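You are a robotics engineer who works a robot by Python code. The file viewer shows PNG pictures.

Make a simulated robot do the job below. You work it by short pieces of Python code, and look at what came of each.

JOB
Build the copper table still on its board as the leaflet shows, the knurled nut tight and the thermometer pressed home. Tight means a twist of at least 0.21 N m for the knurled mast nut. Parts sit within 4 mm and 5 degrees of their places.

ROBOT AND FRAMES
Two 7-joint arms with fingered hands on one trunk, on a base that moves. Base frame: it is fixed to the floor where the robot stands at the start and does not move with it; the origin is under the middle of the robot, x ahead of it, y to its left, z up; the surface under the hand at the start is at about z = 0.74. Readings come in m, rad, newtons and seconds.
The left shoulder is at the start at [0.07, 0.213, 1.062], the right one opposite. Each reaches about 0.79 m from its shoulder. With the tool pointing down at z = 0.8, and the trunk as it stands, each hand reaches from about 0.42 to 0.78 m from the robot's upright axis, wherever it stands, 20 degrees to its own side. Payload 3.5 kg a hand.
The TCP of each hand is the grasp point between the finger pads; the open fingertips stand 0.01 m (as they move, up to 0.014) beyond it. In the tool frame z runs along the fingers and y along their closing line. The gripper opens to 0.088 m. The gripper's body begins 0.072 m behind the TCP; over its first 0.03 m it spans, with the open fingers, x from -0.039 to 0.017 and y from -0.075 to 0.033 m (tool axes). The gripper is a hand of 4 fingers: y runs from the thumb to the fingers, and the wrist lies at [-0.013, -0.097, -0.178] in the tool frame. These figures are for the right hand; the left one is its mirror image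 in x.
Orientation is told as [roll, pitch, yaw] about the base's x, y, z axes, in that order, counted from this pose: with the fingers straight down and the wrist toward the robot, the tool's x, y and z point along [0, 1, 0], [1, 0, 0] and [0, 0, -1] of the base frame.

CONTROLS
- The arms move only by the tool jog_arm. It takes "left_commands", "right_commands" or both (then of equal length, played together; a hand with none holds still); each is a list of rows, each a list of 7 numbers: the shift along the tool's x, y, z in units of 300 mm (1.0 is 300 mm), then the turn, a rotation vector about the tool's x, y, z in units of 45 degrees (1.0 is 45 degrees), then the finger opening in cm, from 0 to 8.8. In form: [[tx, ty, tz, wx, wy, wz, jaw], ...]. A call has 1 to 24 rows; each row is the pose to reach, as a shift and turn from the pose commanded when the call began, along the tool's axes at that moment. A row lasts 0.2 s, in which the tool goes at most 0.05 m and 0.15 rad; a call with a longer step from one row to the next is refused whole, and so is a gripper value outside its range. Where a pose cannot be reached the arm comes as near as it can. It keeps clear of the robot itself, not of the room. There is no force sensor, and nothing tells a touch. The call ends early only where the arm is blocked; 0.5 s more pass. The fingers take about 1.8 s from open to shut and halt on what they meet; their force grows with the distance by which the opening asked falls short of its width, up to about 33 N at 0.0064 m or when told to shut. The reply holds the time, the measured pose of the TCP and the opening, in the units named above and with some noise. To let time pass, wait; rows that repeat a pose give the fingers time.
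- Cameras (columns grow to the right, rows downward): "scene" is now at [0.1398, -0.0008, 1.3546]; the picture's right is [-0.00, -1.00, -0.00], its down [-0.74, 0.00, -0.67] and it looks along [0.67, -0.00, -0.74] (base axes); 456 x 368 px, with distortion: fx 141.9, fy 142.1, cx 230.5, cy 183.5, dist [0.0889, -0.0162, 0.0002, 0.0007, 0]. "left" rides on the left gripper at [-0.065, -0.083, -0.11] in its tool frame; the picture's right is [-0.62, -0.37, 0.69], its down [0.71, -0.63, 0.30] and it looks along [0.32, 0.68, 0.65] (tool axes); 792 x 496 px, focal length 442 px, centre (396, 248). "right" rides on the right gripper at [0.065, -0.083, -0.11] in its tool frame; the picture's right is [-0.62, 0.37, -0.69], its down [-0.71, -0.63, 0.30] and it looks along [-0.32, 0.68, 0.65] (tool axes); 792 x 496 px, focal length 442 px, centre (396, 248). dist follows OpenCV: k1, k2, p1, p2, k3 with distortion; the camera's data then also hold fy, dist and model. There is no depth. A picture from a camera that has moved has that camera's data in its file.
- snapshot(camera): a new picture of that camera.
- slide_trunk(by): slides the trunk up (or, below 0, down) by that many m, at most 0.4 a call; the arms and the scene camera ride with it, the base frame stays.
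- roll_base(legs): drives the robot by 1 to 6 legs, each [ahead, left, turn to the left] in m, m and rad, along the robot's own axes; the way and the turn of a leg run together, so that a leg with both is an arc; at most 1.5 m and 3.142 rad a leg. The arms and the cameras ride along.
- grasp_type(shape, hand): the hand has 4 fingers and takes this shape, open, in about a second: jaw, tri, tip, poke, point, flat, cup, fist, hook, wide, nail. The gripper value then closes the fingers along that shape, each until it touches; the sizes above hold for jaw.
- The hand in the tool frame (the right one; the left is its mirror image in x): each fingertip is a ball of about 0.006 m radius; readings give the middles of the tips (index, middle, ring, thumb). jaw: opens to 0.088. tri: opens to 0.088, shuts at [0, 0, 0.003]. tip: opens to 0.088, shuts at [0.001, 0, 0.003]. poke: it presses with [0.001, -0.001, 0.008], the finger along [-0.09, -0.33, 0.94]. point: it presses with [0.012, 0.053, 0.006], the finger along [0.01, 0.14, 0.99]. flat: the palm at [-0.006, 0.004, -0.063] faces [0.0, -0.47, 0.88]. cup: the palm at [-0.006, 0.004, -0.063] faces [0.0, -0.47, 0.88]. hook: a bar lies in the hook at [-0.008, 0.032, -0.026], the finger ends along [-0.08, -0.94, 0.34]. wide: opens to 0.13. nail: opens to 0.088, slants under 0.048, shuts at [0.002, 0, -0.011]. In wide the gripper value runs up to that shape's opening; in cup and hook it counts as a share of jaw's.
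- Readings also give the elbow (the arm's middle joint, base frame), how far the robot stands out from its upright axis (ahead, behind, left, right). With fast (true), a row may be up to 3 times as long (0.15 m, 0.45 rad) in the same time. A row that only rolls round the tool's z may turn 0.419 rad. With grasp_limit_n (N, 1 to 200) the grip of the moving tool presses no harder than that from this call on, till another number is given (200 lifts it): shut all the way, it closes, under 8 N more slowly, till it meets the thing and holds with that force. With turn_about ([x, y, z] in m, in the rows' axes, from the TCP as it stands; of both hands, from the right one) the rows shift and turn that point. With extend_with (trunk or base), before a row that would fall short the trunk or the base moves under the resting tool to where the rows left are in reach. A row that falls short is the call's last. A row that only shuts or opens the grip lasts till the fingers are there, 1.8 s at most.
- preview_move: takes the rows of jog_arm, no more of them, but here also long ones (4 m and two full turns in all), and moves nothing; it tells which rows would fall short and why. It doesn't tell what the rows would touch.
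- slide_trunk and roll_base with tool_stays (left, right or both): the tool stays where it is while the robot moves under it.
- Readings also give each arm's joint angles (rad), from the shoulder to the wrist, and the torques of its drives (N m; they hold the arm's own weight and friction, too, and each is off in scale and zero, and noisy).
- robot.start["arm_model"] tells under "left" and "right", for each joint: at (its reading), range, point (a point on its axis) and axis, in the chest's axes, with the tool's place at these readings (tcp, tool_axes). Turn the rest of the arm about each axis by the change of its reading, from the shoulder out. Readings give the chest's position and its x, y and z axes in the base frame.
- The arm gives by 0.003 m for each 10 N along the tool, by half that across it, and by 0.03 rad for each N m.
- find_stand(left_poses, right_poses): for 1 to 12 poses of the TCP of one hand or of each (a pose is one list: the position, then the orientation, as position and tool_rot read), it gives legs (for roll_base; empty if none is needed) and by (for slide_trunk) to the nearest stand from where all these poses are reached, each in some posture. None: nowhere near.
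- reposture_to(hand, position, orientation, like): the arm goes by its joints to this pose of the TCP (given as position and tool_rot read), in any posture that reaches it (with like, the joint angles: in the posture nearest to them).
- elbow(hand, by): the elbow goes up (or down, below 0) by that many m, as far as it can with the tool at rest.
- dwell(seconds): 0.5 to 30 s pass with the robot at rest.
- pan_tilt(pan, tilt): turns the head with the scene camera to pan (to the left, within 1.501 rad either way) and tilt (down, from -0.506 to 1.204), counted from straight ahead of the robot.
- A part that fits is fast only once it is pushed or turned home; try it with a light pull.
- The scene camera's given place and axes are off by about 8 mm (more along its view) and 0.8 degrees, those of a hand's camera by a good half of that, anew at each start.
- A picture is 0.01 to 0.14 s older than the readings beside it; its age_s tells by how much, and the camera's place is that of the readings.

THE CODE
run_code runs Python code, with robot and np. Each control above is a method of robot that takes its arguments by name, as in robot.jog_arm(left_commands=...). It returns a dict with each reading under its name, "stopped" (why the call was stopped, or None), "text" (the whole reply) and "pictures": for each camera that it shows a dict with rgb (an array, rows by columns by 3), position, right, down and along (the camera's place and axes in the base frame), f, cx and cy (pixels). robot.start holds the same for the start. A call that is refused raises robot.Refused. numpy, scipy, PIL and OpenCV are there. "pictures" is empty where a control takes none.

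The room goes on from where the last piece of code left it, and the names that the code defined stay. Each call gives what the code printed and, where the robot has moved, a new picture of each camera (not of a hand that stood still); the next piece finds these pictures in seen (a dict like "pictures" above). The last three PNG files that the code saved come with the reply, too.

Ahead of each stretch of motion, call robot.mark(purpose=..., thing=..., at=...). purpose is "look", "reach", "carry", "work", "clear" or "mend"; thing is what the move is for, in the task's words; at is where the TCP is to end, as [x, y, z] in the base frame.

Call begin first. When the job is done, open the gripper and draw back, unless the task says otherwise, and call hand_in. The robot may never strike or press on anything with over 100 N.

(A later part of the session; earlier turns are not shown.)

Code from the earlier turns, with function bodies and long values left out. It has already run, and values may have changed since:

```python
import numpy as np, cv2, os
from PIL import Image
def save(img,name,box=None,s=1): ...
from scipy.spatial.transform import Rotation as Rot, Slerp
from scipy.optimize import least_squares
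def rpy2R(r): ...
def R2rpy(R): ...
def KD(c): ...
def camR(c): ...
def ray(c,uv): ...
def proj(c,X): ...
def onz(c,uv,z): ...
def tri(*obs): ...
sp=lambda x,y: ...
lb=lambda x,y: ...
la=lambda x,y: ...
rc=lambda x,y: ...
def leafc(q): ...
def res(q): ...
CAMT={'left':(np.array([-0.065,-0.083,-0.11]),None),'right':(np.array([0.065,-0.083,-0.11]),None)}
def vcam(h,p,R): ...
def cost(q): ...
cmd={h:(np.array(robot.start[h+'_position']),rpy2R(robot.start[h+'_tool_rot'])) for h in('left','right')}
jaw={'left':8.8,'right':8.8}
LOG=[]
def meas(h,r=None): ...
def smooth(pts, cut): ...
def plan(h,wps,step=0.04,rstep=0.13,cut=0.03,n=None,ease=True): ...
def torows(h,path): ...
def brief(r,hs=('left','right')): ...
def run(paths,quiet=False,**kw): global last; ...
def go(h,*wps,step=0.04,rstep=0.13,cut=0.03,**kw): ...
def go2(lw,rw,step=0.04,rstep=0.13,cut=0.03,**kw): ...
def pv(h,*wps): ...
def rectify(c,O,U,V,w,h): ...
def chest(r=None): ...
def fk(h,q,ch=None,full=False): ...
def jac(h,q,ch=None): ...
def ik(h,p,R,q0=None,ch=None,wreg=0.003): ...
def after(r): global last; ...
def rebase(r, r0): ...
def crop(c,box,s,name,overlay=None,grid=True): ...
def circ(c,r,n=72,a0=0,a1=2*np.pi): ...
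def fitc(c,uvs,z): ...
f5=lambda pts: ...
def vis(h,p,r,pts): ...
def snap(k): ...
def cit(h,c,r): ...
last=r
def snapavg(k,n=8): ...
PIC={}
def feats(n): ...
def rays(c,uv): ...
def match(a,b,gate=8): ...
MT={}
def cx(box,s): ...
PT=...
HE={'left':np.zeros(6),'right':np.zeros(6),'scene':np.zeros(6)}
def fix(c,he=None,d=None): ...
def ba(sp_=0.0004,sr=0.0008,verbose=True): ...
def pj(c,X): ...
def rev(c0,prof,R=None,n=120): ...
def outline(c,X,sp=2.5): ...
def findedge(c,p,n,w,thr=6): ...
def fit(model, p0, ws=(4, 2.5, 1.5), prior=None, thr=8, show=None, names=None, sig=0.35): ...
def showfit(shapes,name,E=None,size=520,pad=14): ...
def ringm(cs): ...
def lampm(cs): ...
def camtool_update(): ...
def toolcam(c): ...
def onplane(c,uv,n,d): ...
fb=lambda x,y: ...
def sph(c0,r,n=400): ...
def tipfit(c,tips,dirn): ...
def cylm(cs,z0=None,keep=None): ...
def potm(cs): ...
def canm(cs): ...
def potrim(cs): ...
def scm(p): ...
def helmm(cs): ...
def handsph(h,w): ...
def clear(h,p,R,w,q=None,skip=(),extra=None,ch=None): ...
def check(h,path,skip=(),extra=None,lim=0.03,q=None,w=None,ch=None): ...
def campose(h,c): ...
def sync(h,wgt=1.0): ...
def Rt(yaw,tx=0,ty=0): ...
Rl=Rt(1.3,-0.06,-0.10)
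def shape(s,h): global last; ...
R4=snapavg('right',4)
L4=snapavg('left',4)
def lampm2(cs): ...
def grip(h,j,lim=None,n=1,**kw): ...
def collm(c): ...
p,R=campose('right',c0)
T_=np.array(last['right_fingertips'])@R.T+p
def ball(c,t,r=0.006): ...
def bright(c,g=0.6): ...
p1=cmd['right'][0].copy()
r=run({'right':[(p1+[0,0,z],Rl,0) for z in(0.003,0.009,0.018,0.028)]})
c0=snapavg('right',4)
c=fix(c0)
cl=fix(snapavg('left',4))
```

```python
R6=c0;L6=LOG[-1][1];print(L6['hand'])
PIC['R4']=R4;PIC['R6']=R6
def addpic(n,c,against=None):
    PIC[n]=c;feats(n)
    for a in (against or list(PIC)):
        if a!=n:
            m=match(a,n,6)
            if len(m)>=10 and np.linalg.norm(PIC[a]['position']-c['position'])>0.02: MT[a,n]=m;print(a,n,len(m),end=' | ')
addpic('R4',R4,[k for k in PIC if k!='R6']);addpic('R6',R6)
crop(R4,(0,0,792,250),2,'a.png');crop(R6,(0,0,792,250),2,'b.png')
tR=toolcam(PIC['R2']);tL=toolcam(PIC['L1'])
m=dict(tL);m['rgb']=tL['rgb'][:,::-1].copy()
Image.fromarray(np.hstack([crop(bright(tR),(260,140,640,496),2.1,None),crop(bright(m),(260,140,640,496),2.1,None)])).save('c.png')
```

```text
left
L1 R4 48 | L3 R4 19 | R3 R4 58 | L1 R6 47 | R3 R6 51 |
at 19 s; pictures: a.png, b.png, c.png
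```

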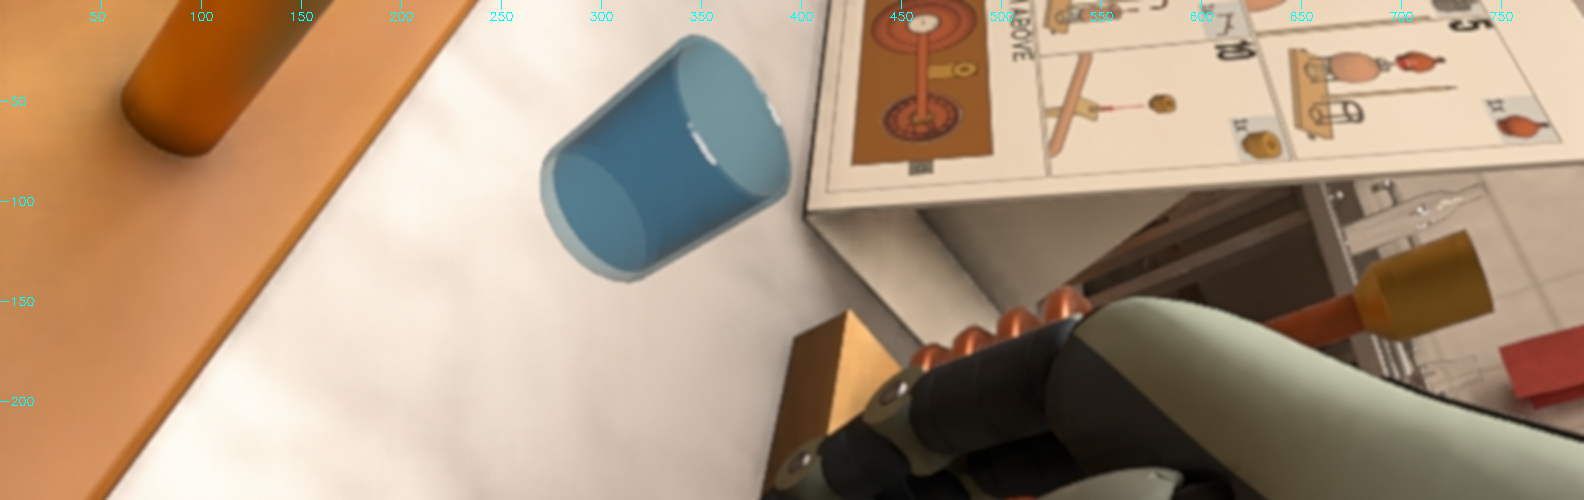

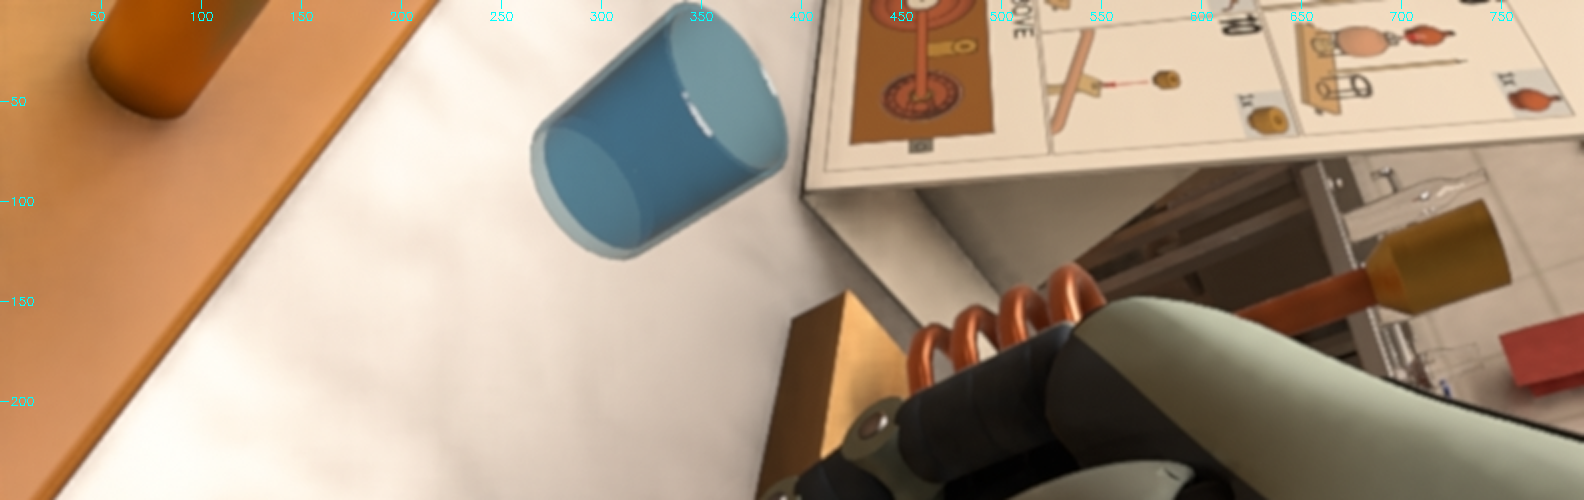

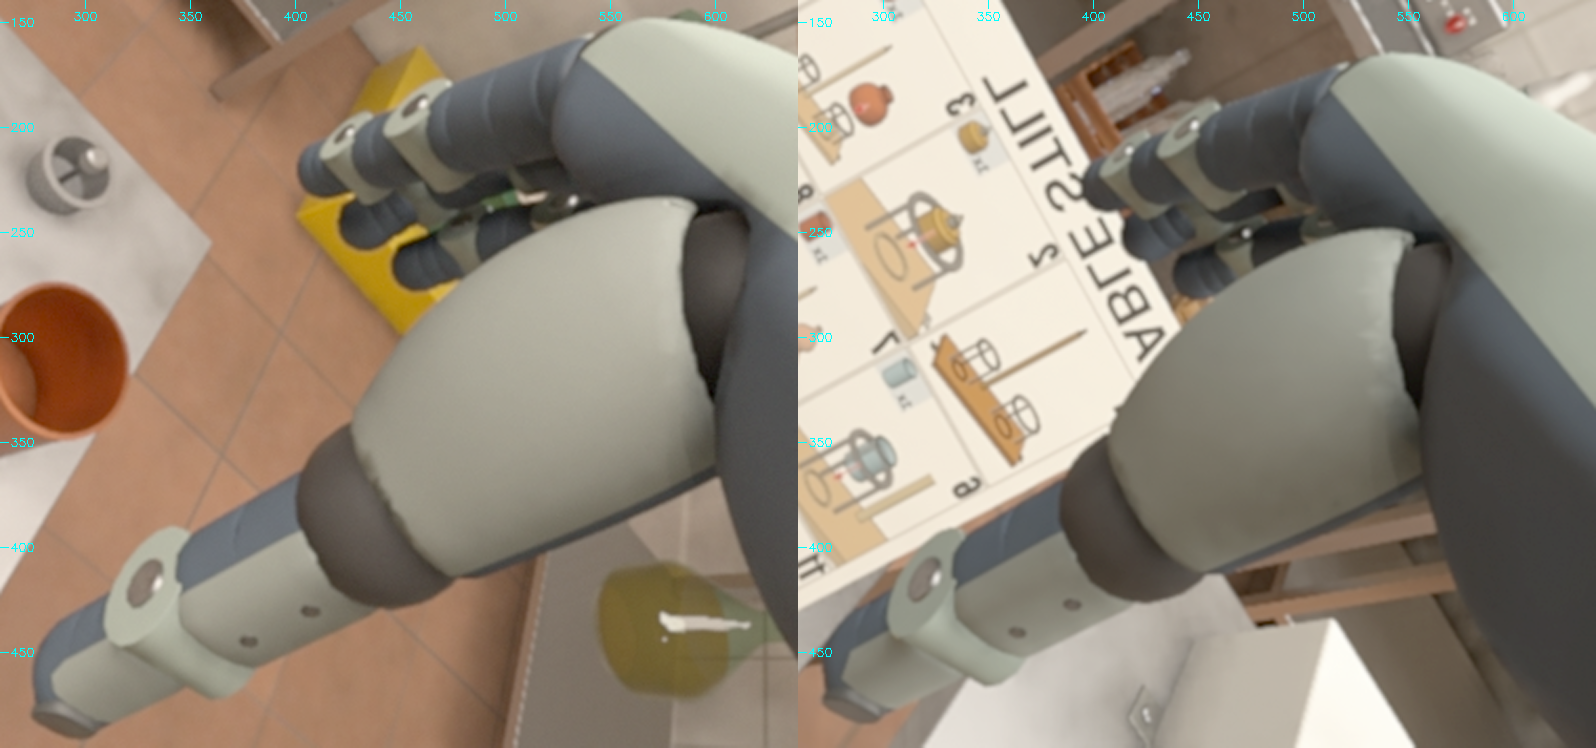

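```python
g=cx((260,140),2.1);gl=lambda x,y:(791-g(x-798,y)[0],g(x-798,y)[1])
MIR=[(g(311,610),gl(1072,604),0.006,.003),(g(248,641),gl(1017,632),0.006,.003),(g(145,583),gl(925,580),0.007,.002),(g(695,206),gl(1412,237),0.01,.01),(g(717,466),gl(1422,470),0.01,.01),
(g(351,424),gl(1108,441),0.008,.005),(g(455,575),gl(1203,568),0.0,.006),(g(580,58),gl(1334,82),0.015,.004),(g(415,107),gl(1187,131),0.0125,.002),(g(345,137),gl(1122,158),0.012,.002),(g(750,213),gl(1456,250),0.012,.01)]
h2=cx((0,0),2)
PT['rackFL']+=[('R4',h2(849,310)),('R6',h2(847,290))];PT['rackFLb']+=[('R4',h2(795,340)),('R6',h2(792,321))]
PT['wick']+=[('R4',cx((190,220),5)(744,566))]
nomtips=np.array([[0.005,0.049,0.0018],[-0.0086,0.0504,0.003],[-0.0227,0.0503,-0.0001]])
def tipobs(c,tips,dirn):
    t=toolcam(c);o=[]
    import io,contextlib
    with contextlib.redirect_stdout(io.StringIO()): res=tipfit(t,tips,dirn)
    return [u for _,u in res]
uR=tipobs(PIC['R2'],nomtips+[-0.0006,0.0008,-0.0013],[-0.75,0.66]);uR0=tipobs(PIC['R0'],nomtips+[-0.0006,0.0008,-0.0013],[-0.75,0.66]);uL=tipobs(PIC['L1'],nomtips*[-1,1,1],[0.75,0.66]);uL2=tipobs(PIC['L2'],nomtips*[-1,1,1],[0.75,0.66])
print(np.array(uR),np.array(uR0),np.array(uL),np.array(uL2))
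TIP=[('right',nomtips[i],(uR[i]+uR0[i])/2) for i in range(3)]+[('left',nomtips[i]*[-1,1,1],(uL[i]+uL2[i])/2) for i in range(3)]
camtool_update()
a=crop(bright(tR),(390,185,480,290),7,None);b=crop(bright(tL),(320,190,410,295),7,None)
for u in uR: cv2.circle(a,(int((u[0]-390+.5)*7),int((u[1]-185+.5)*7)),int(13.3*7),(255,0,0),1)
for u in uL: cv2.circle(b,(int((u[0]-320+.5)*7),int((u[1]-190+.5)*7)),int(13.3*7),(255,0,0),1)
Image.fromarray(np.hstack([a,b])).save('a.png')
```

```text
[[414.8285 220.1275]
 [433.7187 245.5794]
 [458.6587 265.7302]] [[415.2063 220.0941]
 [433.8381 245.454 ]
 [458.4739 265.9503]] [[383.9706 227.7561]
 [364.701  251.2478]
 [341.1009 270.2182]] [[383.3324 227.4218]
 [364.8025 251.1863]
 [341.0123 270.1909]]
left 8 [-0.0653 -0.0823 -0.1088] [0.0003 0.0004 0.0005]
right 11 [ 0.0642 -0.0823 -0.1102] [0.0011 0.0005 0.0009]
at 19 s; pictures: a.png
```

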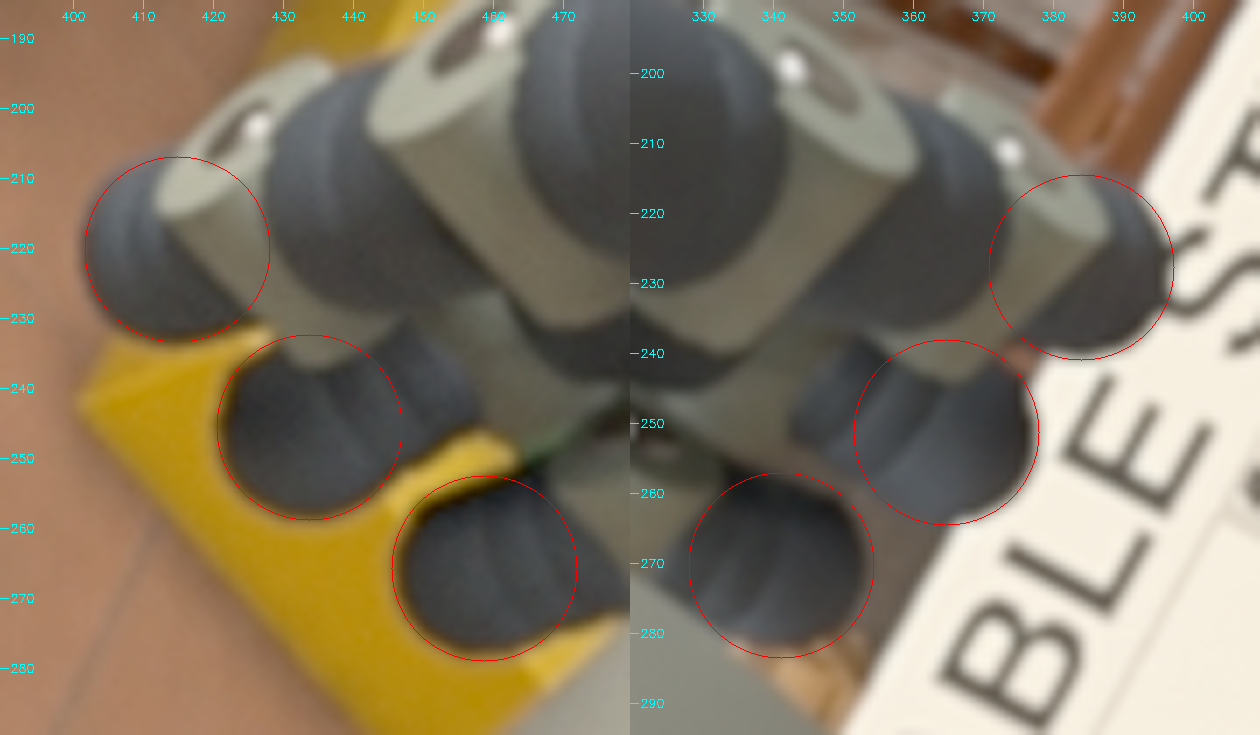

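```python
Mx=np.diag([-1.,1,1])
ML=Mx@CAMT['left'][1]@np.diag([-1.,1,1])
MR=Rot.from_matrix([ML,CAMT['right'][1]]).mean().as_matrix();print(Rot.from_matrix(ML.T@CAMT['right'][1]).as_rotvec(),MR.T)
CAMT['right']=(np.array([0.0648,-0.0825,-0.1096]),MR);CAMT['left']=(np.array([-0.0648,-0.0825,-0.1096]),Mx@MR@Mx)
SAMEZ=[['plateR1','plateR2','plateL1','plateL2'],['rackBR','rackFR','rackFL'],['rackFRb','rackFLb'],['footL_back','footL_left','footL_right','footR_back','footR_right']]
def ba(sp_=0.0003,sr=0.0006,verbose=True):
    names=list(PIC);n=len(names)
    base={h:{**vcam(h,np.zeros(3),np.eye(3)),'hand':h} for h in('left','right')}
    dc={(a,b):((np.c_[(m[:,:2]-[396,248])/441.6,np.ones(len(m))]),(np.c_[(m[:,2:]-[396,248])/441.6,np.ones(len(m))])) for (a,b),m in MT.items()}
    def cams(x): return {k:fix(PIC[k],x[0:6] if PIC[k]['hand']=='left' else x[6:12],x[15+6*i:21+6*i]) for i,k in enumerate(names)}
    def parts(x):
        C=cams(x);CM={k:np.array([c['right'],c['down'],c['along']]).T for k,c in C.items()};e=[];pe={}
        for (a,b),(da,db) in dc.items():
            ra,rb=da@CM[a].T,db@CM[b].T;t=C[b]['position']-C[a]['position'];t/=np.linalg.norm(t)
            n1=np.cross(t,ra);n2=np.cross(t,rb);e.append((n1*rb).sum(1)/np.sqrt(((n1@CM[b][:,:2])**2).sum(1)+((n2@CM[a][:,:2])**2).sum(1))*441.6/0.4)
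        for k,ob in PT.items():
            A=np.zeros((3,3));b=np.zeros(3)
            for q,u in ob:
                d=CM[q]@np.array([(u[0]-396)/441.6,(u[1]-248)/441.6,1]);d/=np.linalg.norm(d);M=np.eye(3)-np.outer(d,d);A+=M;b+=M@C[q]['position']
            X=np.linalg.solve(A,b);rr=[]
            for (q,u) in ob:
                v=(X-C[q]['position'])@CM[q];rr.append(v[:2]/v[2]*441.6+[396,248]-u)
            pe[k]=(X,np.array(rr))
        t={'left':fix(base['left'],x[:6]),'right':fix(base['right'],x[6:12])};hr=[]
        for h,X,u in TIP: hr.append((pj(t[h],X+x[12:15]*([-1,1,1] if h=='left' else 1))[0]-u)/0.8)
        for ur,ul,x0,sx in MIR:
            u0=pj(t['left'],onplane_(t['right'],ur,x0)*[-1,1,1])[0];u1=pj(t['left'],onplane_(t['right'],ur,x0+sx)*[-1,1,1])[0];g_=u1-u0
            S=np.eye(2)*0.8**2+np.outer(g_,g_);hr.append(np.linalg.solve(np.linalg.cholesky(S),u0-ul))
        zz=np.concatenate([(np.array([pe[k][0][2] for k in g_])-np.mean([pe[k][0][2] for k in g_]))/0.0006 for g_ in SAMEZ])
        return np.concatenate(e),pe,np.concatenate(hr),zz
    def f(x):
        e,pe,hr,zz=parts(x);e=np.r_[e,np.concatenate([v[1].ravel() for v in pe.values()])/0.45,hr,zz]
        e=np.sign(e)*np.sqrt(4*np.log1p(e*e/4))
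        return np.r_[e,x[:12]/np.tile([.004]*3+[.006]*3,2),x[12:15]/0.0007,x[15:]/np.tile([sp_]*3+[sr]*3,n)]
    x0=np.r_[HE['left'],HE['right'],np.zeros(3+6*n)]
    o=least_squares(f,x0,x_scale=1e-3,max_nfev=15)
    e,pe,hr,zz=parts(o.x);cov=np.linalg.inv(o.jac.T@o.jac)
    if verbose:
        print('cost',o.cost,'med epi',np.median(np.abs(e))*0.4,'hand res',hr.round(1))
        print('HE L',(o.x[:6]*1e3).round(2),'R',(o.x[6:12]*1e3).round(2),'tip',(o.x[12:15]*1e3).round(2),'sd',(np.sqrt(np.diag(cov))[:12]*1e3).round(2))
        print([(k,(o.x[15+6*i:21+6*i]*1e3).round(1).tolist()) for i,k in enumerate(names)])
    return o.x,cams(o.x),pe
def onplane_(c,u,x0):
    d=np.array([c['right'],c['down'],c['along']]).T@np.array([(u[0]-396)/441.6,(u[1]-248)/441.6,1]);return c['position']+d*(x0-c['position'][0])/d[0]
print('old',HE)
x,C,pe=ba()
print({k:v[0].round(4).tolist() for k,v in pe.items()})
```

```text
[-0.0004 -0.0011  0.0001] [[-0.6194  0.3683 -0.6933]
 [-0.7146 -0.6301  0.3037]
 [-0.325   0.6836  0.6535]]
old {'left': array([-0.0046,  0.0031, -0.0072,  0.0028,  0.0046, -0.005 ]), 'right': array([ 0.0002,  0.0047, -0.0013,  0.0029,  0.009 , -0.0028]), 'scene': array([-0.01  , -0.0104, -0.0071, -0.0025, -0.0115, -0.0213])}
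cost 1406.7933474322122 med epi 0.23321625551129063 hand res [ 0.6  1.7  0.  -1.7 -0.1 -0.2 -0.4  1.1  0.6 -1.7  0.3  0.1  0.3 -0.1  0.8  0.3 -0.4 -0.2 -0.6 -0.4  0.2  2.1 -1.3 -4.4  0.1  2.2  0.2  2.  -0.1 -1.9 -0.7
 -1.7 -0.4 -3. ]
HE L [-3.54  2.75 -7.31  1.72  4.34 -4.51] R [-1.23  5.72  0.89  4.07  7.94 -1.72] tip [-0.16 -0.4   0.01] sd [0.61 0.33 0.49 0.69 0.67 0.54 0.62 0.33 0.48 0.68 0.69 0.56]
[('L0', [0.3, 0.3, 0.5, -0.6, -0.6, -0.1]), ('L1', [0.5, -1.1, -0.2, 0.3, 0.1, -0.4]), ('L2', [-0.4, 0.8, -0.2, 0.4, 0.8, -0.2]), ('L3', [-0.5, 0.1, -0.1, -0.3, -0.3, 0.7]), ('R0', [-0.0, -0.0, 0.1, -0.1, 0.6, -0.6]), ('R2', [0.2, -0.1, -0.1, -0.2, -0.6, -0.3]), ('R3', [0.0, -0.5, -0.8, 1.2, 0.7, 0.8]), ('R4', [-0.6, -0.4, 0.0, 0.1, -0.3, -0.0]), ('R6', [0.2, 0.8, 0.5, -0.9, -0.3, 0.1])]
{'footL_back': [0.5998, 0.1051, 0.7576], 'footL_left': [0.5439, 0.1532, 0.7573], 'footL_right': [0.5471, 0.0536, 0.7575], 'footR_back': [0.5966, -0.0799, 0.7584], 'footR_right': [0.5544, -0.1216, 0.7584], 'wick': [0.7151, -0.0526, 0.7925], 'screwL': [0.5469, 0.1951, 0.7451], 'screwR': [0.5599, -0.1675, 0.7441], 'plateR1': [0.5488, -0.1775, 0.7407], 'plateR2': [0.5719, -0.1766, 0.7407], 'plateL1': [0.5584, 0.2051, 0.7414], 'plateL2': [0.5352, 0.2041, 0.7407], 'dial': [0.8221, -0.2309, 0.786], 'tabc1': [0.8783, -0.1082, 0.8049], 'tabc2': [0.8766, -0.0843, 0.8058], 'rackBR': [0.8625, -0.2545, 0.7665], 'rackFR': [0.7825, -0.2575, 0.7653], 'rackFRb': [0.7838, -0.2569, 0.7423], 'rackFL': [0.7693, 0.1208, 0.7658], 'rackFLb': [0.7704, 0.1204, 0.7413], 'rackscrewL': [0.8082, 0.1349, 0.745], 'rackscrewR': [0.8269, -0.2671, 0.7392], 'well': [0.8133, 0.0028, 0.8348], 'nuthole': [0.718, -0.2317, 0.757], 'knob': [0.9183, -0.3505, 0.7978], 'tablecorner': [0.9962, -0.4766, 0.7429]}
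at 19 s; pictures: none, as the robot has not moved
```

```python
HE['left']=x[:6].copy();HE['right']=x[6:12].copy()
rp=[(k,c,r) for k,c,r in LOG if k=='right' and r.get('t',0)>=12.6];byt={}
for k,c,r in rp:
    if 'hand' in c and (r['t'] not in byt or c['rgb'].std()>0 and 'posstd' not in c): byt[r['t']]=(c,r)
def collm2(cs,dims):
    def m(p):
        x,y,z0=p[:3];r,z1,z2,zc,zw=dims if dims is not None else p[3:8];o=[]
        for c in cs:
            if c['hand']=='right':
                u0=pj(c,[x,y,z0+z1])[0,0]
                o+=[(c,rev((x,y),[(z0,r),(z0+z1,r)]),lambda a,b,u0=u0:(a[:,0]<u0+10)&(b[:,0]<0.3)),(c,circ([x,y,z0+zw],0.003),lambda a,b:b[:,0]>-0.3),(c,rev((x,y),[(z0+z2,0.008),(z0+zc,0.008)]),lambda a,b:b[:,1]<-0.3)]
            else: o+=[(c,rev((x,y),[(z0,r),(z0+z1,r)]),lambda a,b:(b@[-0.75,-0.66])<0.2)]
        return o
    return m
L4c=fix(L4);L6c=fix(L6)
q0=fit(collm2([C['R4'],C['L3'],C['R3']],None),[0.716,-0.0526,0.741,0.0268,0.0255,0.033,0.043,0.052],ws=(4,2.5,1.5),show='a.png',prior=[.01,.01,.003,.001,.002,.001,.002,.002],thr=4)
q1=fit(collm2([C['R6'],L6c],None),[0.711,-0.052,*q0[2:]],ws=(6,4,2.5,1.5),show='b.png',prior=[.01,.01,.003,.001,.002,.001,.002,.002],thr=4)
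for t,(c,r) in byt.items():
    if t in(12.6,19.0): continue
    cc=fix(c);q=fit(collm2([cc],q0[3:]),[0.715,-0.052,q0[2]],ws=(8,5,3,1.5),prior=[.01,.01,.0001],thr=4)
    p,R=campose('right',c);print(t,'collar mid in tool',(R.T@(np.array([q[0],q[1],q[2]+0.038])-p)*1e3).round(1),'tcp',p,r['right_position'],'tips',(np.array(r['right_fingertips'])[[0,1,3]]*1e3).round(1).tolist())
```

```text
fit [ 0.7156 -0.0524  0.7415  0.0267  0.0247  0.032   0.0421  0.0507] sd mm [0.06 0.05 0.11 0.03 0.24 0.17 0.13 0.1 ] med [(95, 0.09), (9, 0.08), (20, 0.13), (34, 0.22), (41, 0.41), (4, 0.18), (9, 0.37)]
fit [ 0.7103 -0.0536  0.7416  0.0267  0.0248  0.032   0.0447  0.0506] sd mm [0.06 0.05 0.12 0.04 0.23 0.18 0.14 0.11] med [(95, 0.15), (10, 0.17), (25, 0.14), (36, 0.2)]
fit [ 0.7161 -0.0512  0.7416] sd mm [0.04 0.03 0.06] med [(94, 0.14), (10, 0.37), (28, 0.4)]
13.9 collar mid in tool [ 5.5 -1.4  2.9] tcp [ 0.7214 -0.0515  0.7831] [0.7213, -0.0529, 0.7829] tips [[6.9, 19.1, 2.7], [-7.3, 19.1, 2.8], [0.1, -19.8, 2.1]]
fit [ 0.7148 -0.0517  0.7418] sd mm [0.04 0.03 0.06] med [(94, 0.13), (10, 0.4), (24, 0.28)]
14.8 collar mid in tool [2.3 0.1 3.5] tcp [ 0.7166 -0.0525  0.7835] [0.7171, -0.0523, 0.7824] tips [[8.6, 19.5, 2.9], [-7.3, 19.1, 2.8], [-1.7, -19.2, 3.3]]
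fit [ 0.7149 -0.0516  0.7418] sd mm [0.04 0.03 0.06] med [(94, 0.14), (11, 0.11), (25, 0.44)]
15.7 collar mid in tool [2.4 0.5 3.8] tcp [ 0.7166 -0.0529  0.7837] [0.717, -0.0526, 0.7827] tips [[6.9, 17.2, 3.4], [-7.3, 8.6, 3.9], [-1.7, -19.2, 3.3]]
fit [ 0.7152 -0.0495  0.742 ] sd mm [0.04 0.03 0.07] med [(94, 0.16), (9, 0.71), (25, 0.46)]
16.6 collar mid in tool [3.3 2.  5.4] tcp [ 0.7172 -0.0525  0.7856] [0.7155, -0.0522, 0.7843] tips [[6.8, 17.9, 2.7], [-6.8, 19.3, 3.4], [-0.2, -19.8, 1.6]]
fit [ 0.7143 -0.0516  0.7421] sd mm [0.04 0.03 0.07] med [(94, 0.2), (11, 0.61), (26, 0.49)]
17.7 collar mid in tool [ 3.9 -0.4  5.4] tcp [ 0.7175 -0.0525  0.7858] [0.7158, -0.0522, 0.7845] tips [[8.0, 13.7, 2.8], [-7.5, 6.5, 4.1], [-0.2, -16.3, 3.3]]
at 19 s; pictures: a.png, b.png
```

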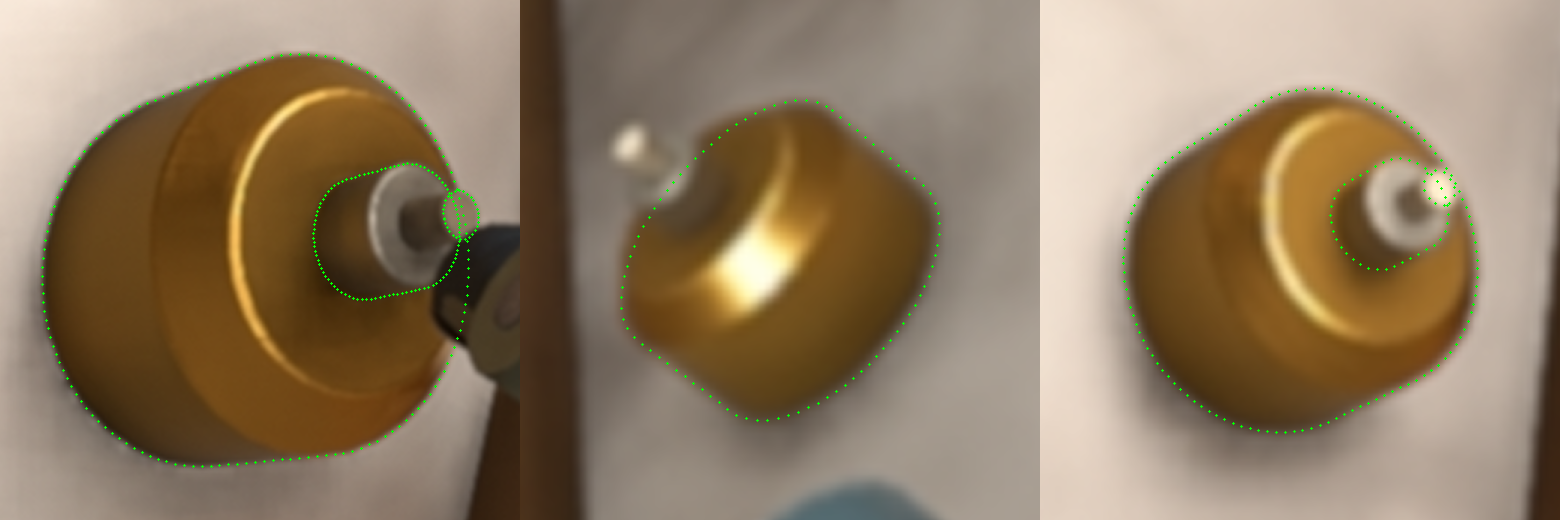

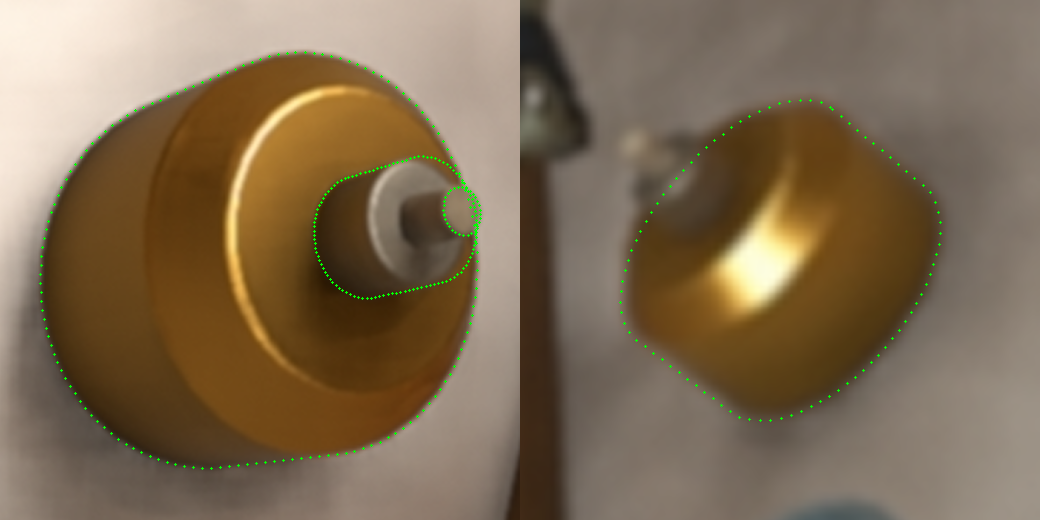

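```python
c17=byt[17.7][0];t17=toolcam(c17);print(c17['rgb'].shape)
ov=[]
for xx in(0.0075,):
    for y in np.arange(0.0,0.051,0.01): ov.append((np.c_[np.full(30,xx),np.full(30,y),np.linspace(-0.06,0,30)],(255,0,0) if abs(y-0.04)<1e-6 else (0,255,0)))
    for z in(-0.03,): ov.append((np.c_[np.full(30,xx),np.linspace(0,0.05,30),np.full(30,z)],(0,0,255)))
for y in(-0.02,-0.03,-0.04,-0.05): ov.append((np.c_[np.full(30,0),np.full(30,y),np.linspace(-0.06,0,30)],(255,0,0) if abs(y+0.04)<1e-6 else (0,255,0)))
ov.append((np.c_[np.full(30,0),np.linspace(-0.05,-0.01,30),np.full(30,-0.03)],(0,0,255)))
crop(bright(t17),(310,140,600,440),4,'a.png',ov)
p,R=campose('right',c17)
Lc=[c for k,c,r in LOG if k=='left' and r.get('t')==17.7][-1];Lc=fix(Lc);Lt=dict(Lc);Lt.update(position=R.T@(Lc['position']-p),right=R.T@Lc['right'],down=R.T@Lc['down'],along=R.T@Lc['along'])
crop(bright(Lt),(420,120,530,230),10,'b.png');
```

```text
(496, 792, 3)
at 19 s; pictures: a.png, b.png
```

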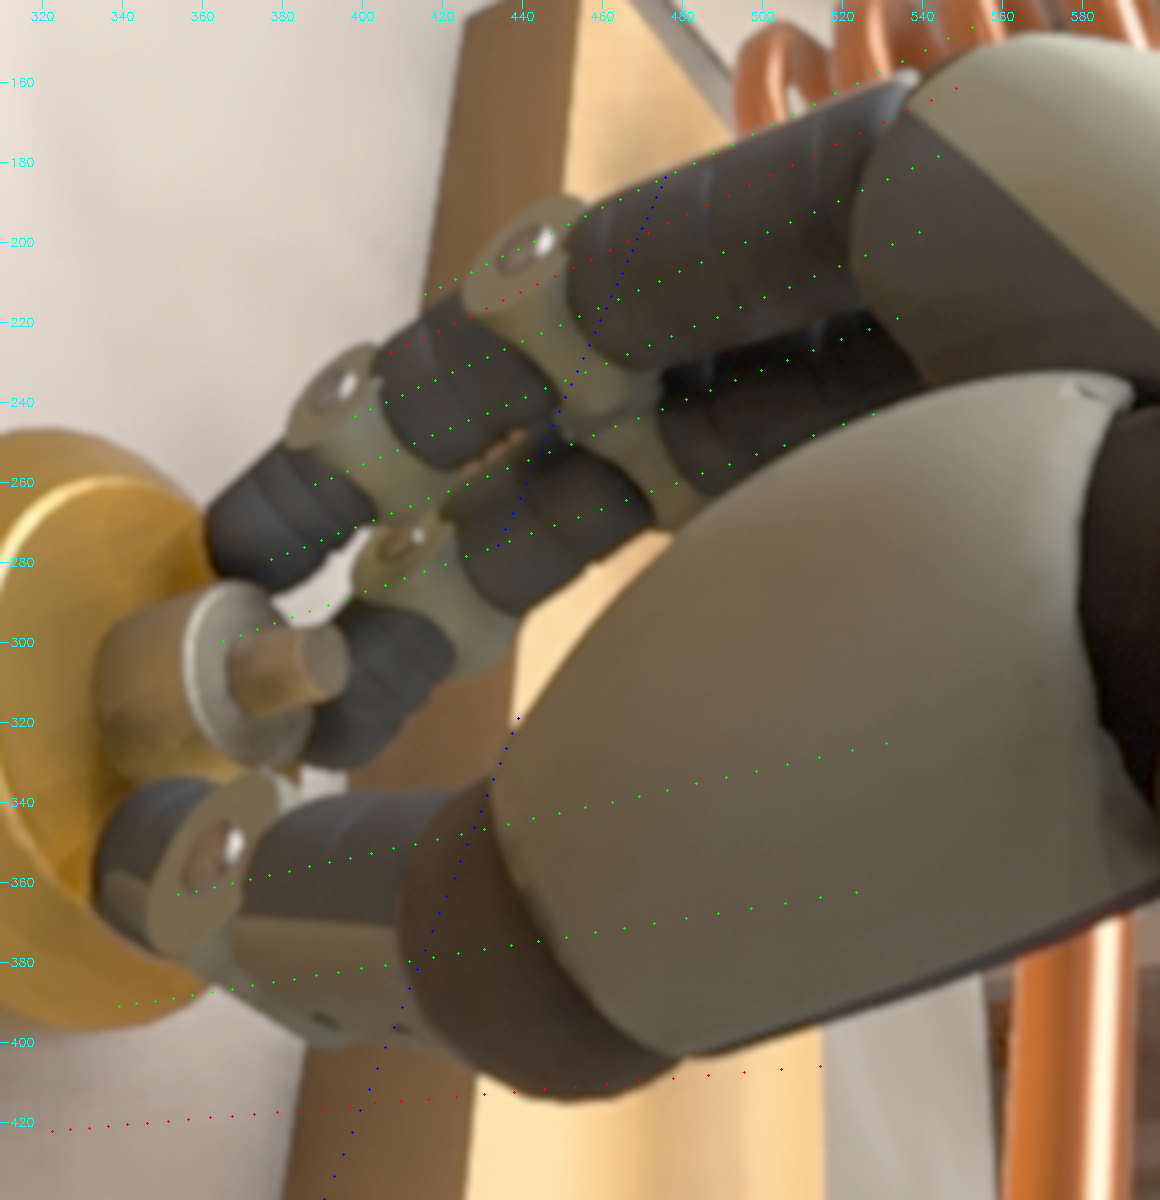

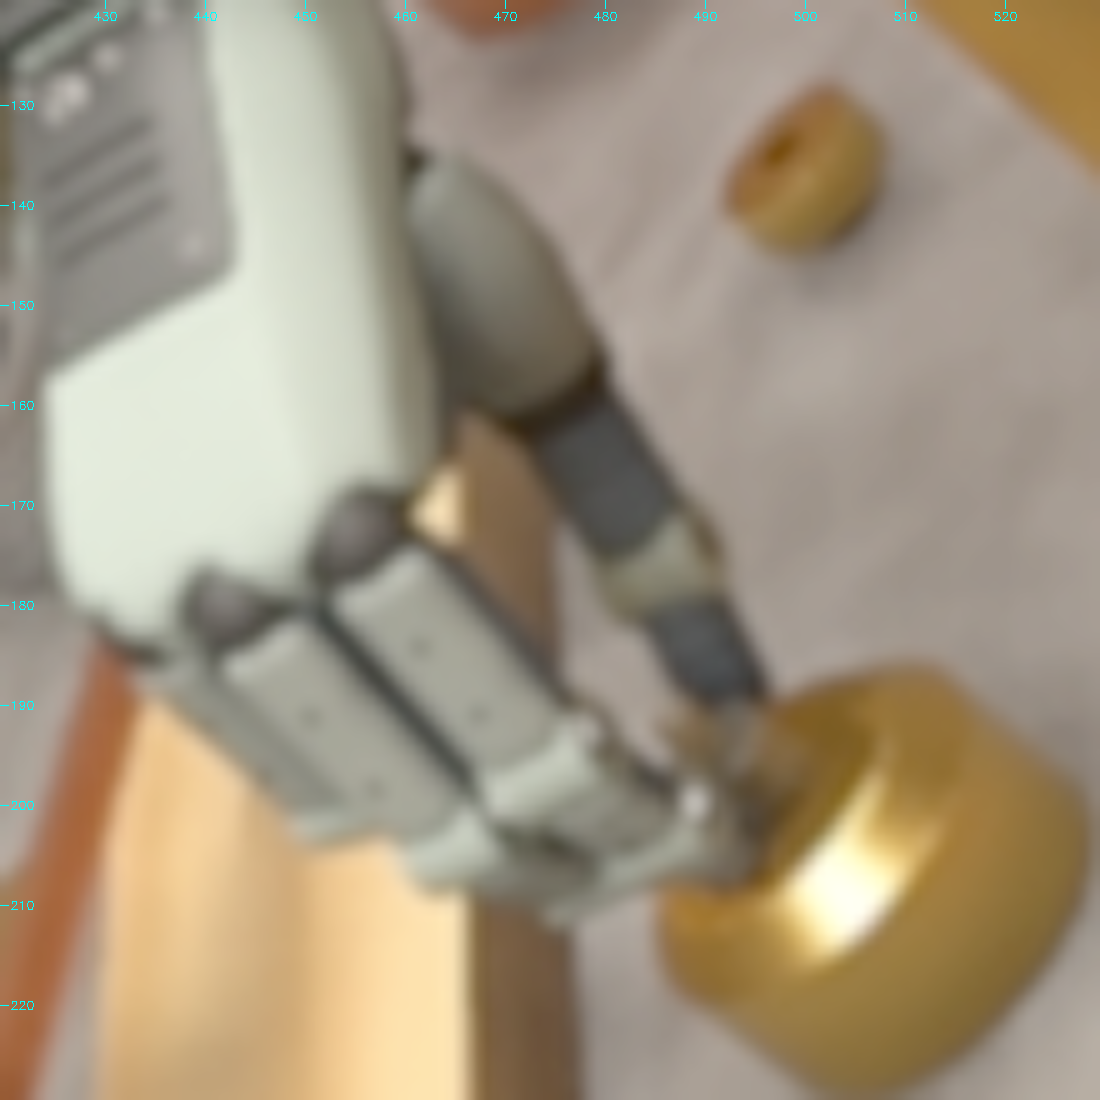

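```python
ga=cx((310,140),4);gb=cx((420,120),10)
print('PIP pin',tri((t17,ga(526,248)),(Lt,gb(585,735))),'DIP pin',tri((t17,ga(334,388)),(Lt,gb(693,803))),'thumb pin',tri((t17,ga(212,858)),(Lt,gb(710,545))))
for n,u in(('idx MCP',(368,535)),('mid MCP',(228,615)),('idx PIP top',(525,795)),('mid PIP top',(445,862)),('ring PIP top',(335,825))):
    print(n,[onplane(Lt,gb(*u),[0,1,0],y) for y in(0.015,0.025,0.035)])
print('thumb MP',tri((t17,ga(555,945)),(Lt,gb(548,385))))
```

```text
PIP pin (array([ 0.0161,  0.0275, -0.0287]), [0.0001, 0.0001]) DIP pin (array([ 0.015 ,  0.0209, -0.0085]), [0.0001, 0.0001]) thumb pin (array([ 0.0073, -0.0245, -0.0126]), [0.001, 0.001])
idx MCP [array([ 0.0029,  0.015 , -0.0593]), array([ 0.0116,  0.025 , -0.0653]), array([ 0.0203,  0.035 , -0.0713])]
mid MCP [array([-0.0223,  0.015 , -0.0575]), array([-0.0129,  0.025 , -0.0635]), array([-0.0036,  0.035 , -0.0696])]
idx PIP top [array([-0.0086,  0.015 , -0.0148]), array([ 0.0004,  0.025 , -0.022 ]), array([ 0.0094,  0.035 , -0.0292])]
mid PIP top [array([-0.0264,  0.015 , -0.0096]), array([-0.0169,  0.025 , -0.0169]), array([-0.0075,  0.035 , -0.0243])]
ring PIP top [array([-0.0353,  0.015 , -0.0217]), array([-0.0256,  0.025 , -0.0287]), array([-0.0159,  0.035 , -0.0357])]
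thumb MP (array([ 0.0011, -0.031 , -0.0407]), [0.0008, 0.0008])
at 19 s; pictures: none, as the robot has not moved
```

```python
SHAPE={'left':'jaw','right':'tri'}
def handsph(h,w):
    t=w/2+0.006;S=[];pip=0.027+0.008*np.clip((t-0.012)/0.02,-0.5,1)
    def seg(a,b,ra,rb,n,nm):
        for s in np.linspace(0,1,n): S.append((*(np.array(a)*(1-s)+np.array(b)*s),ra*(1-s)+rb*s,nm))
    tri_=SHAPE[h] in('tri','tip')
    for x,xk,z,nm in((0.0074 if tri_ else 0.005,0.008,0.003,'index'),(-0.0074 if tri_ else -0.009,-0.011,0.003,'middle'),(-0.023,-0.029,0,'ring')):
        tip=(x,t,z);pp=((x+xk)/2,pip,-0.028);dip=(x,(t+pip)/2+0.002*(t<0.035),-0.010)
        if (tri_ and nm=='ring') or (SHAPE[h]=='tip' and nm=='middle'): pp=(xk+0.003,0.017,-0.029);dip=(xk+0.005,0.0,-0.029);tip=(xk+0.008,-0.006,-0.047)
        seg(tip,dip,.006,.007,3,nm);seg(dip,pp,.007,.008,3,nm);seg(pp,(xk,0.022,-0.063),.008,.010,4,nm)
        seg((xk,0.022,-0.063),(xk*0.6-0.005,-0.04,-0.11),.011,.018,5,'palm')
    seg((0,-t,0.002),(0,-(0.0245+(t-0.016)*0.6),-0.0126),.006,.0075,3,'thumb');seg(S[-1][:3],(0.001,-0.031-0.1*max(t-0.016,0),-0.041),.0075,.009,4,'thumb');seg(S[-1][:3],(-0.003,-0.026,-0.08),.011,.017,4,'thenar')
    seg((-0.0126,-0.06,-0.128),(-0.0126,-0.097,-0.178),.034,.042,3,'wrist')
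    seg((0.068,-0.09,-0.117),(0.068,-0.09,-0.117),.03,.03,1,'cam');seg((0.068,-0.09,-0.117),(0.01,-0.065,-0.13),.012,.012,4,'cam')
    A=np.array([s[:4] for s in S]);
    if h=='left': A[:,0]*=-1
    return A,[s[4] for s in S]
def best(h,c=None):
    c=c or robot.snapshot(camera=h)['pictures'][h];p,R=campose(h,c);p2,R2_=meas(h)
    return 0.6*p+0.4*p2,Rot.from_matrix([R,R2_]).mean(weights=[.6,.4]).as_matrix()
def look(h,n=4):
    # averaged picture, with the camera pose from the best estimate of the TCP and the calibrated mount
    c=snapavg(h,n);p,R=best(h,c);o=vcam(h,p,R);o.update(rgb=c['rgb'],hand=h,tcp=(p,R),raw=c,r=last);return fix(o)
def sync(h,wgt=1.0):
    p,R=best(h);d=p-cmd[h][0];dr=Rot.from_matrix(R@cmd[h][1].T).as_rotvec()
    cmd[h]=(cmd[h][0]+wgt*d,Rot.from_rotvec(wgt*dr).as_matrix()@cmd[h][1]);print('sync',h,(d*1e3).round(1),(dr*1e3).round(1))
sync('right',0.7)
Rl=Rt(1.3);dims=q0[3:]
pl=np.array([0.7103,-0.0536,0.7838])-Rl@[-0.0003,0.0008,0]
robot.mark(purpose='mend',thing='lamp',at=list(map(float,pl)))
p0=cmd['right'][0]
path=plan('right',[(pl+[0,0,0.024],Rl,2.1),(pl+[0,0,0.011],Rl,2.1)],step=0.006,rstep=0.04,cut=0.003)
path=[(p,R,2.1) for p,R,j in path]
r=run({'right':path},grasp_limit_n=12);print(r['right_fingertips'])
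def lampin(guess):
    c=look('right');q=fit(collm2([c],dims),[*guess,0.7415],ws=(6,4,2.5,1.5),prior=[.01,.01,.0002],thr=4,show='a.png');p,R=c['tcp']
    print('tcp',p,R2rpy(R),'collar axis from tcp (tool) mm',(R.T@(np.array([q[0],q[1],p[2]])-p)*1e3).round(1),'tcp over top',round((p[2]-q[2]-0.032)*1e3,1));return q,p,R
q,p,R=lampin([0.7103,-0.0536]);sync('right',0)
```

```text
sync right [-1.5 -0.7 -0.9] [ 1.   1.2 -1.1]
t 20.8 stopped None
right [0.7107, -0.0563, 0.7943] [-0.005, 0.002, 1.3] w 0.0204 err mm [ 0.9 -2.  -0.5] q [2.009, -0.171, -0.243, 1.295, -0.927, -0.255, -0.74] tq [17.3, 1.42, -1.55, -4.46, -0.68, 0.35, 0.01]
[[0.0072, 0.0156, 0.0031], [-0.0069, 0.0162, 0.003], [-0.021, -0.0063, -0.0459], [0.0001, -0.0165, 0.0022]]
fit [ 0.7103 -0.0538  0.742 ] sd mm [0.04 0.04 0.09] med [(93, 0.12), (10, 0.17), (25, 0.25)]
tcp [ 0.7109 -0.0562  0.7944] [-0.0057  0.0021  1.3006] collar axis from tcp (tool) mm [ 1.2  2.2 -0. ] tcp over top 20.3
sync right [ 1.1 -1.9 -0.4] [-3.5 -4.9  0.6]
at 21 s; pictures: scene, right, a.png
```

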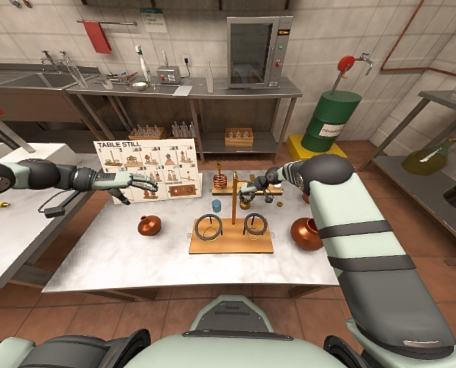

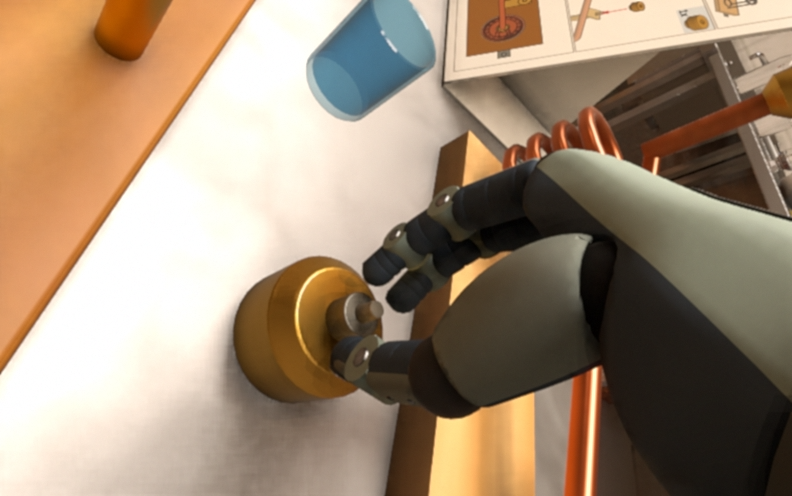

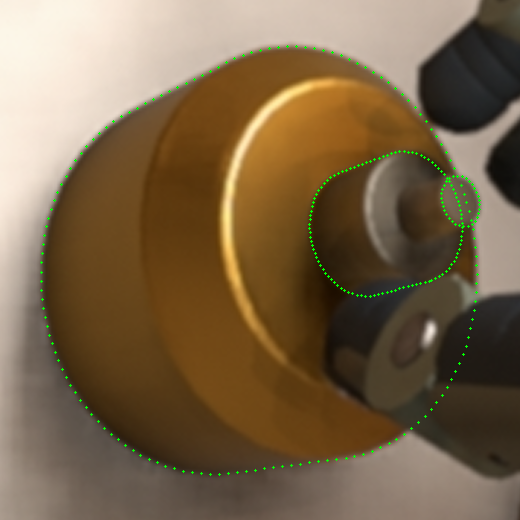

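```python
def rel(h,*ds,j=None,R=None,**kw):
    p0,Q=cmd[h];return run({h:[(p0+np.array(d,float),Q if R is None else R,jaw[h] if j is None else j) for d in ds]},**kw)
d=R@np.array([0.0015,0.0014,0]);d[2]=0
r=rel('right',d+[0,0,-0.003],d+[0,0,-0.007],d+[0,0,-0.0101])
q,p,R=lampin(q[:2]);e=R.T@(np.array([q[0],q[1],p[2]])-p);hh=p[2]-q[2]-0.032
if abs(e[0]+0.0003)<0.0013 and abs(e[1]-0.0008)<0.0015 and 0.0094<hh<0.0114:
    r=grip('right',0,12);q,p,R=lampin(q[:2])
```

```text
t 21.7 stopped None
right [0.7108, -0.0534, 0.784] [-0.005, 0.002, 1.3] w 0.0204 err mm [ 2.1 -0.9 -0.7] q [1.984, -0.175, -0.239, 1.286, -0.916, -0.241, -0.747] tq [17.05, 1.54, -1.45, -4.57, -0.73, 0.14, 0.06]
fit [ 0.7103 -0.0538  0.7421] sd mm [0.04 0.04 0.09] med [(93, 0.14), (11, 0.53), (23, 0.21)]
tcp [ 0.7106 -0.0535  0.7843] [-0.0052  0.0023  1.3002] collar axis from tcp (tool) mm [ 0.1 -0.4  0. ] tcp over top 10.1
t 22.8 stopped None
right [0.709, -0.0541, 0.7825] [-0.005, 0.002, 1.3] w 0.0092 err mm [ 0.3 -1.6 -2.2] q [1.984, -0.175, -0.239, 1.285, -0.916, -0.241, -0.747] tq [16.89, 1.32, -1.12, -4.33, -0.8, 0.29, 0.05]
[[0.0086, 0.0092, 0.0038], [-0.0079, 0.0103, 0.0039], [-0.0213, -0.0059, -0.048], [-0.0006, -0.0129, 0.0026]]
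fit [ 0.7099 -0.0539  0.7416] sd mm [0.04 0.03 0.08] med [(93, 0.12), (11, 0.25), (21, 0.27)]
tcp [ 0.7099 -0.054   0.7836] [-0.0051  0.0025  1.3   ] collar axis from tcp (tool) mm [ 0.1  0.1 -0. ] tcp over top 10.1
at 23 s; pictures: scene, right, a.png
```

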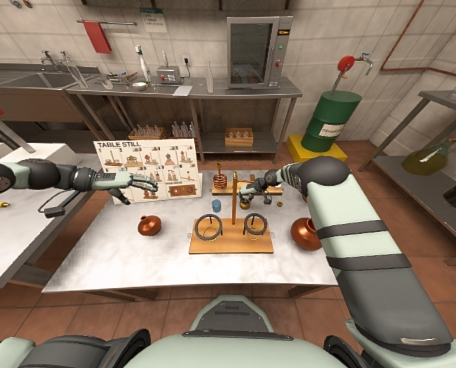

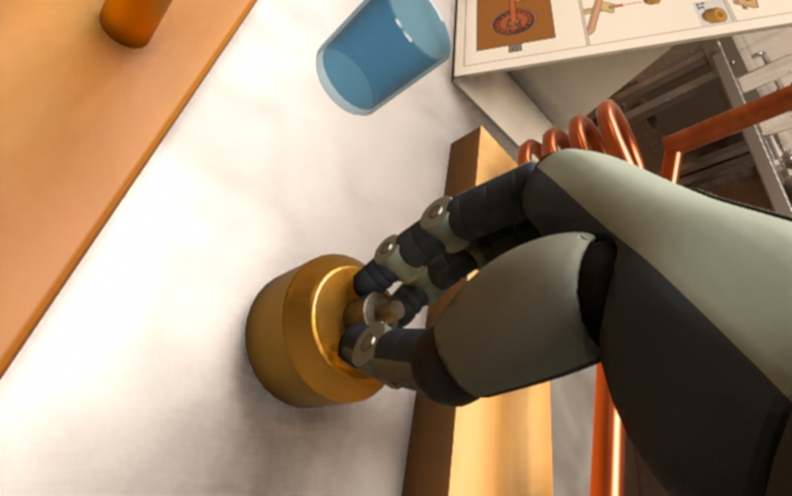

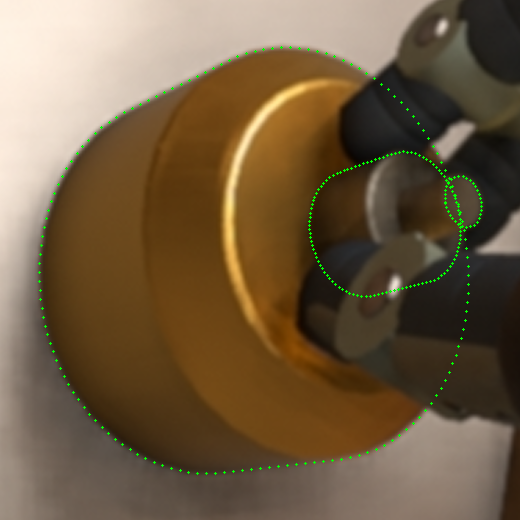

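```python
robot.mark(purpose='carry',thing='lamp',at=[0.5503,0.1042,0.80])
r=rel('right',[0,0,0.003],[0,0,0.010],[0,0,0.02],[0,0,0.03]);print(r['right_fingertips'])
def lamptilt(cs,guess,show='a.png',ws=(6,4,2.5,1.5)):
    r_,z1,z2,zc,zw=dims
    def m(p):
        Q=Rot.from_rotvec([p[3],p[4],0]).as_matrix();o=[]
        for c in cs:
            if c['hand']=='right':
                u0=pj(c,p[:3]+Q@[0,0,z1])[0,0]
                o+=[(c,rev(p[:3],[(0,r_),(z1,r_)],Q),lambda a,b,u0=u0:(a[:,0]<u0+10)&(b[:,0]<0.3)),(c,rev(p[:3],[(zw,0.003)],Q),lambda a,b:b[:,0]>-0.3),(c,rev(p[:3],[(z2,0.0203)],Q),lambda a,b:b[:,0]<-0.3)]
            else: o+=[(c,rev(p[:3],[(0,r_),(z1,r_)],Q),lambda a,b:(b@[-0.75,-0.66])<0.2)]
        return o
    return fit(m,[*guess,0,0],ws=ws,prior=[.005,.005,.005,.1,.1],thr=5,show=show)
cr=look('right');cl=look('left');p,R=cr['tcp'];q=lamptilt([cr,cl],p+[0,0,-0.042]);print('base in tool',R.T@(q[:3]-p))
held=np.array([[0,0,0.042-0.013,0.029]])
Rp=Rt(0.55)
wl=[([0.695,-0.07,0.885],Rt(1.25)),([0.62,-0.09,0.915],Rt(1.05)),([0.52,-0.06,0.91],Rt(0.75)),([0.51,0.05,0.895],Rt(0.6)),([0.5503,0.1042,0.885],Rp)]
check('right',plan('right',wl)+[(np.array([0.5503,0.1042,0.80]),Rp,0)],skip=('lamp',),extra=held,lim=0.05,w=0.016)
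pv('right',*wl,([0.5503,0.1042,0.80],Rp));
```

```text
t 24.0 stopped None
right [0.7087, -0.0541, 0.8125] [-0.007, 0.003, 1.3] w 0.0077 err mm [-0.  -1.6 -2.2] q [2.063, -0.176, -0.239, 1.326, -0.939, -0.271, -0.726] tq [17.62, 0.8, -1.28, -4.7, -0.85, 0.24, 0.11]
[[0.0094, 0.0087, 0.0042], [-0.0082, 0.0089, 0.0024], [-0.0212, -0.0054, -0.0539], [0.0003, -0.0114, 0.0015]]
fit [ 0.7077 -0.0546  0.7713 -0.0478  0.0166] sd mm [0.04 0.04 0.1  1.27 1.49] med [(93, 0.14), (12, 0.67), (56, 0.5), (36, 0.6)]
base in tool [ 0.0007 -0.0006  0.0423]
rows 13 ik err 0.0001 limit margin 0.08 q end [ 2.16 -0.21  0.94  1.97  0.67  0.37 -0.  ] [('board', -15, 'held', 12), ('ringR', 1, 'held', 6), ('table', 1, 'held', 12), ('ringL', 5, 'ring', 12), ('legR1', 9, 'held', 4), ('legL1', 11, 'middle', 12), ('legR3', 13, 'held', 6), ('legL3', 17, 'held', 10), ('legL2', 17, 'held', 12), ('legR2', 30, 'held', 5), ('mast', 32, 'palm', 8)]
every row is in reach
right fingertips at the last pose, as now bent (base frame): [[0.555, 0.117, 0.794], [0.563, 0.102, 0.795], [0.558, 0.084, 0.852], [0.542, 0.099, 0.796]]
at 24 s; pictures: scene, right, a.png
```

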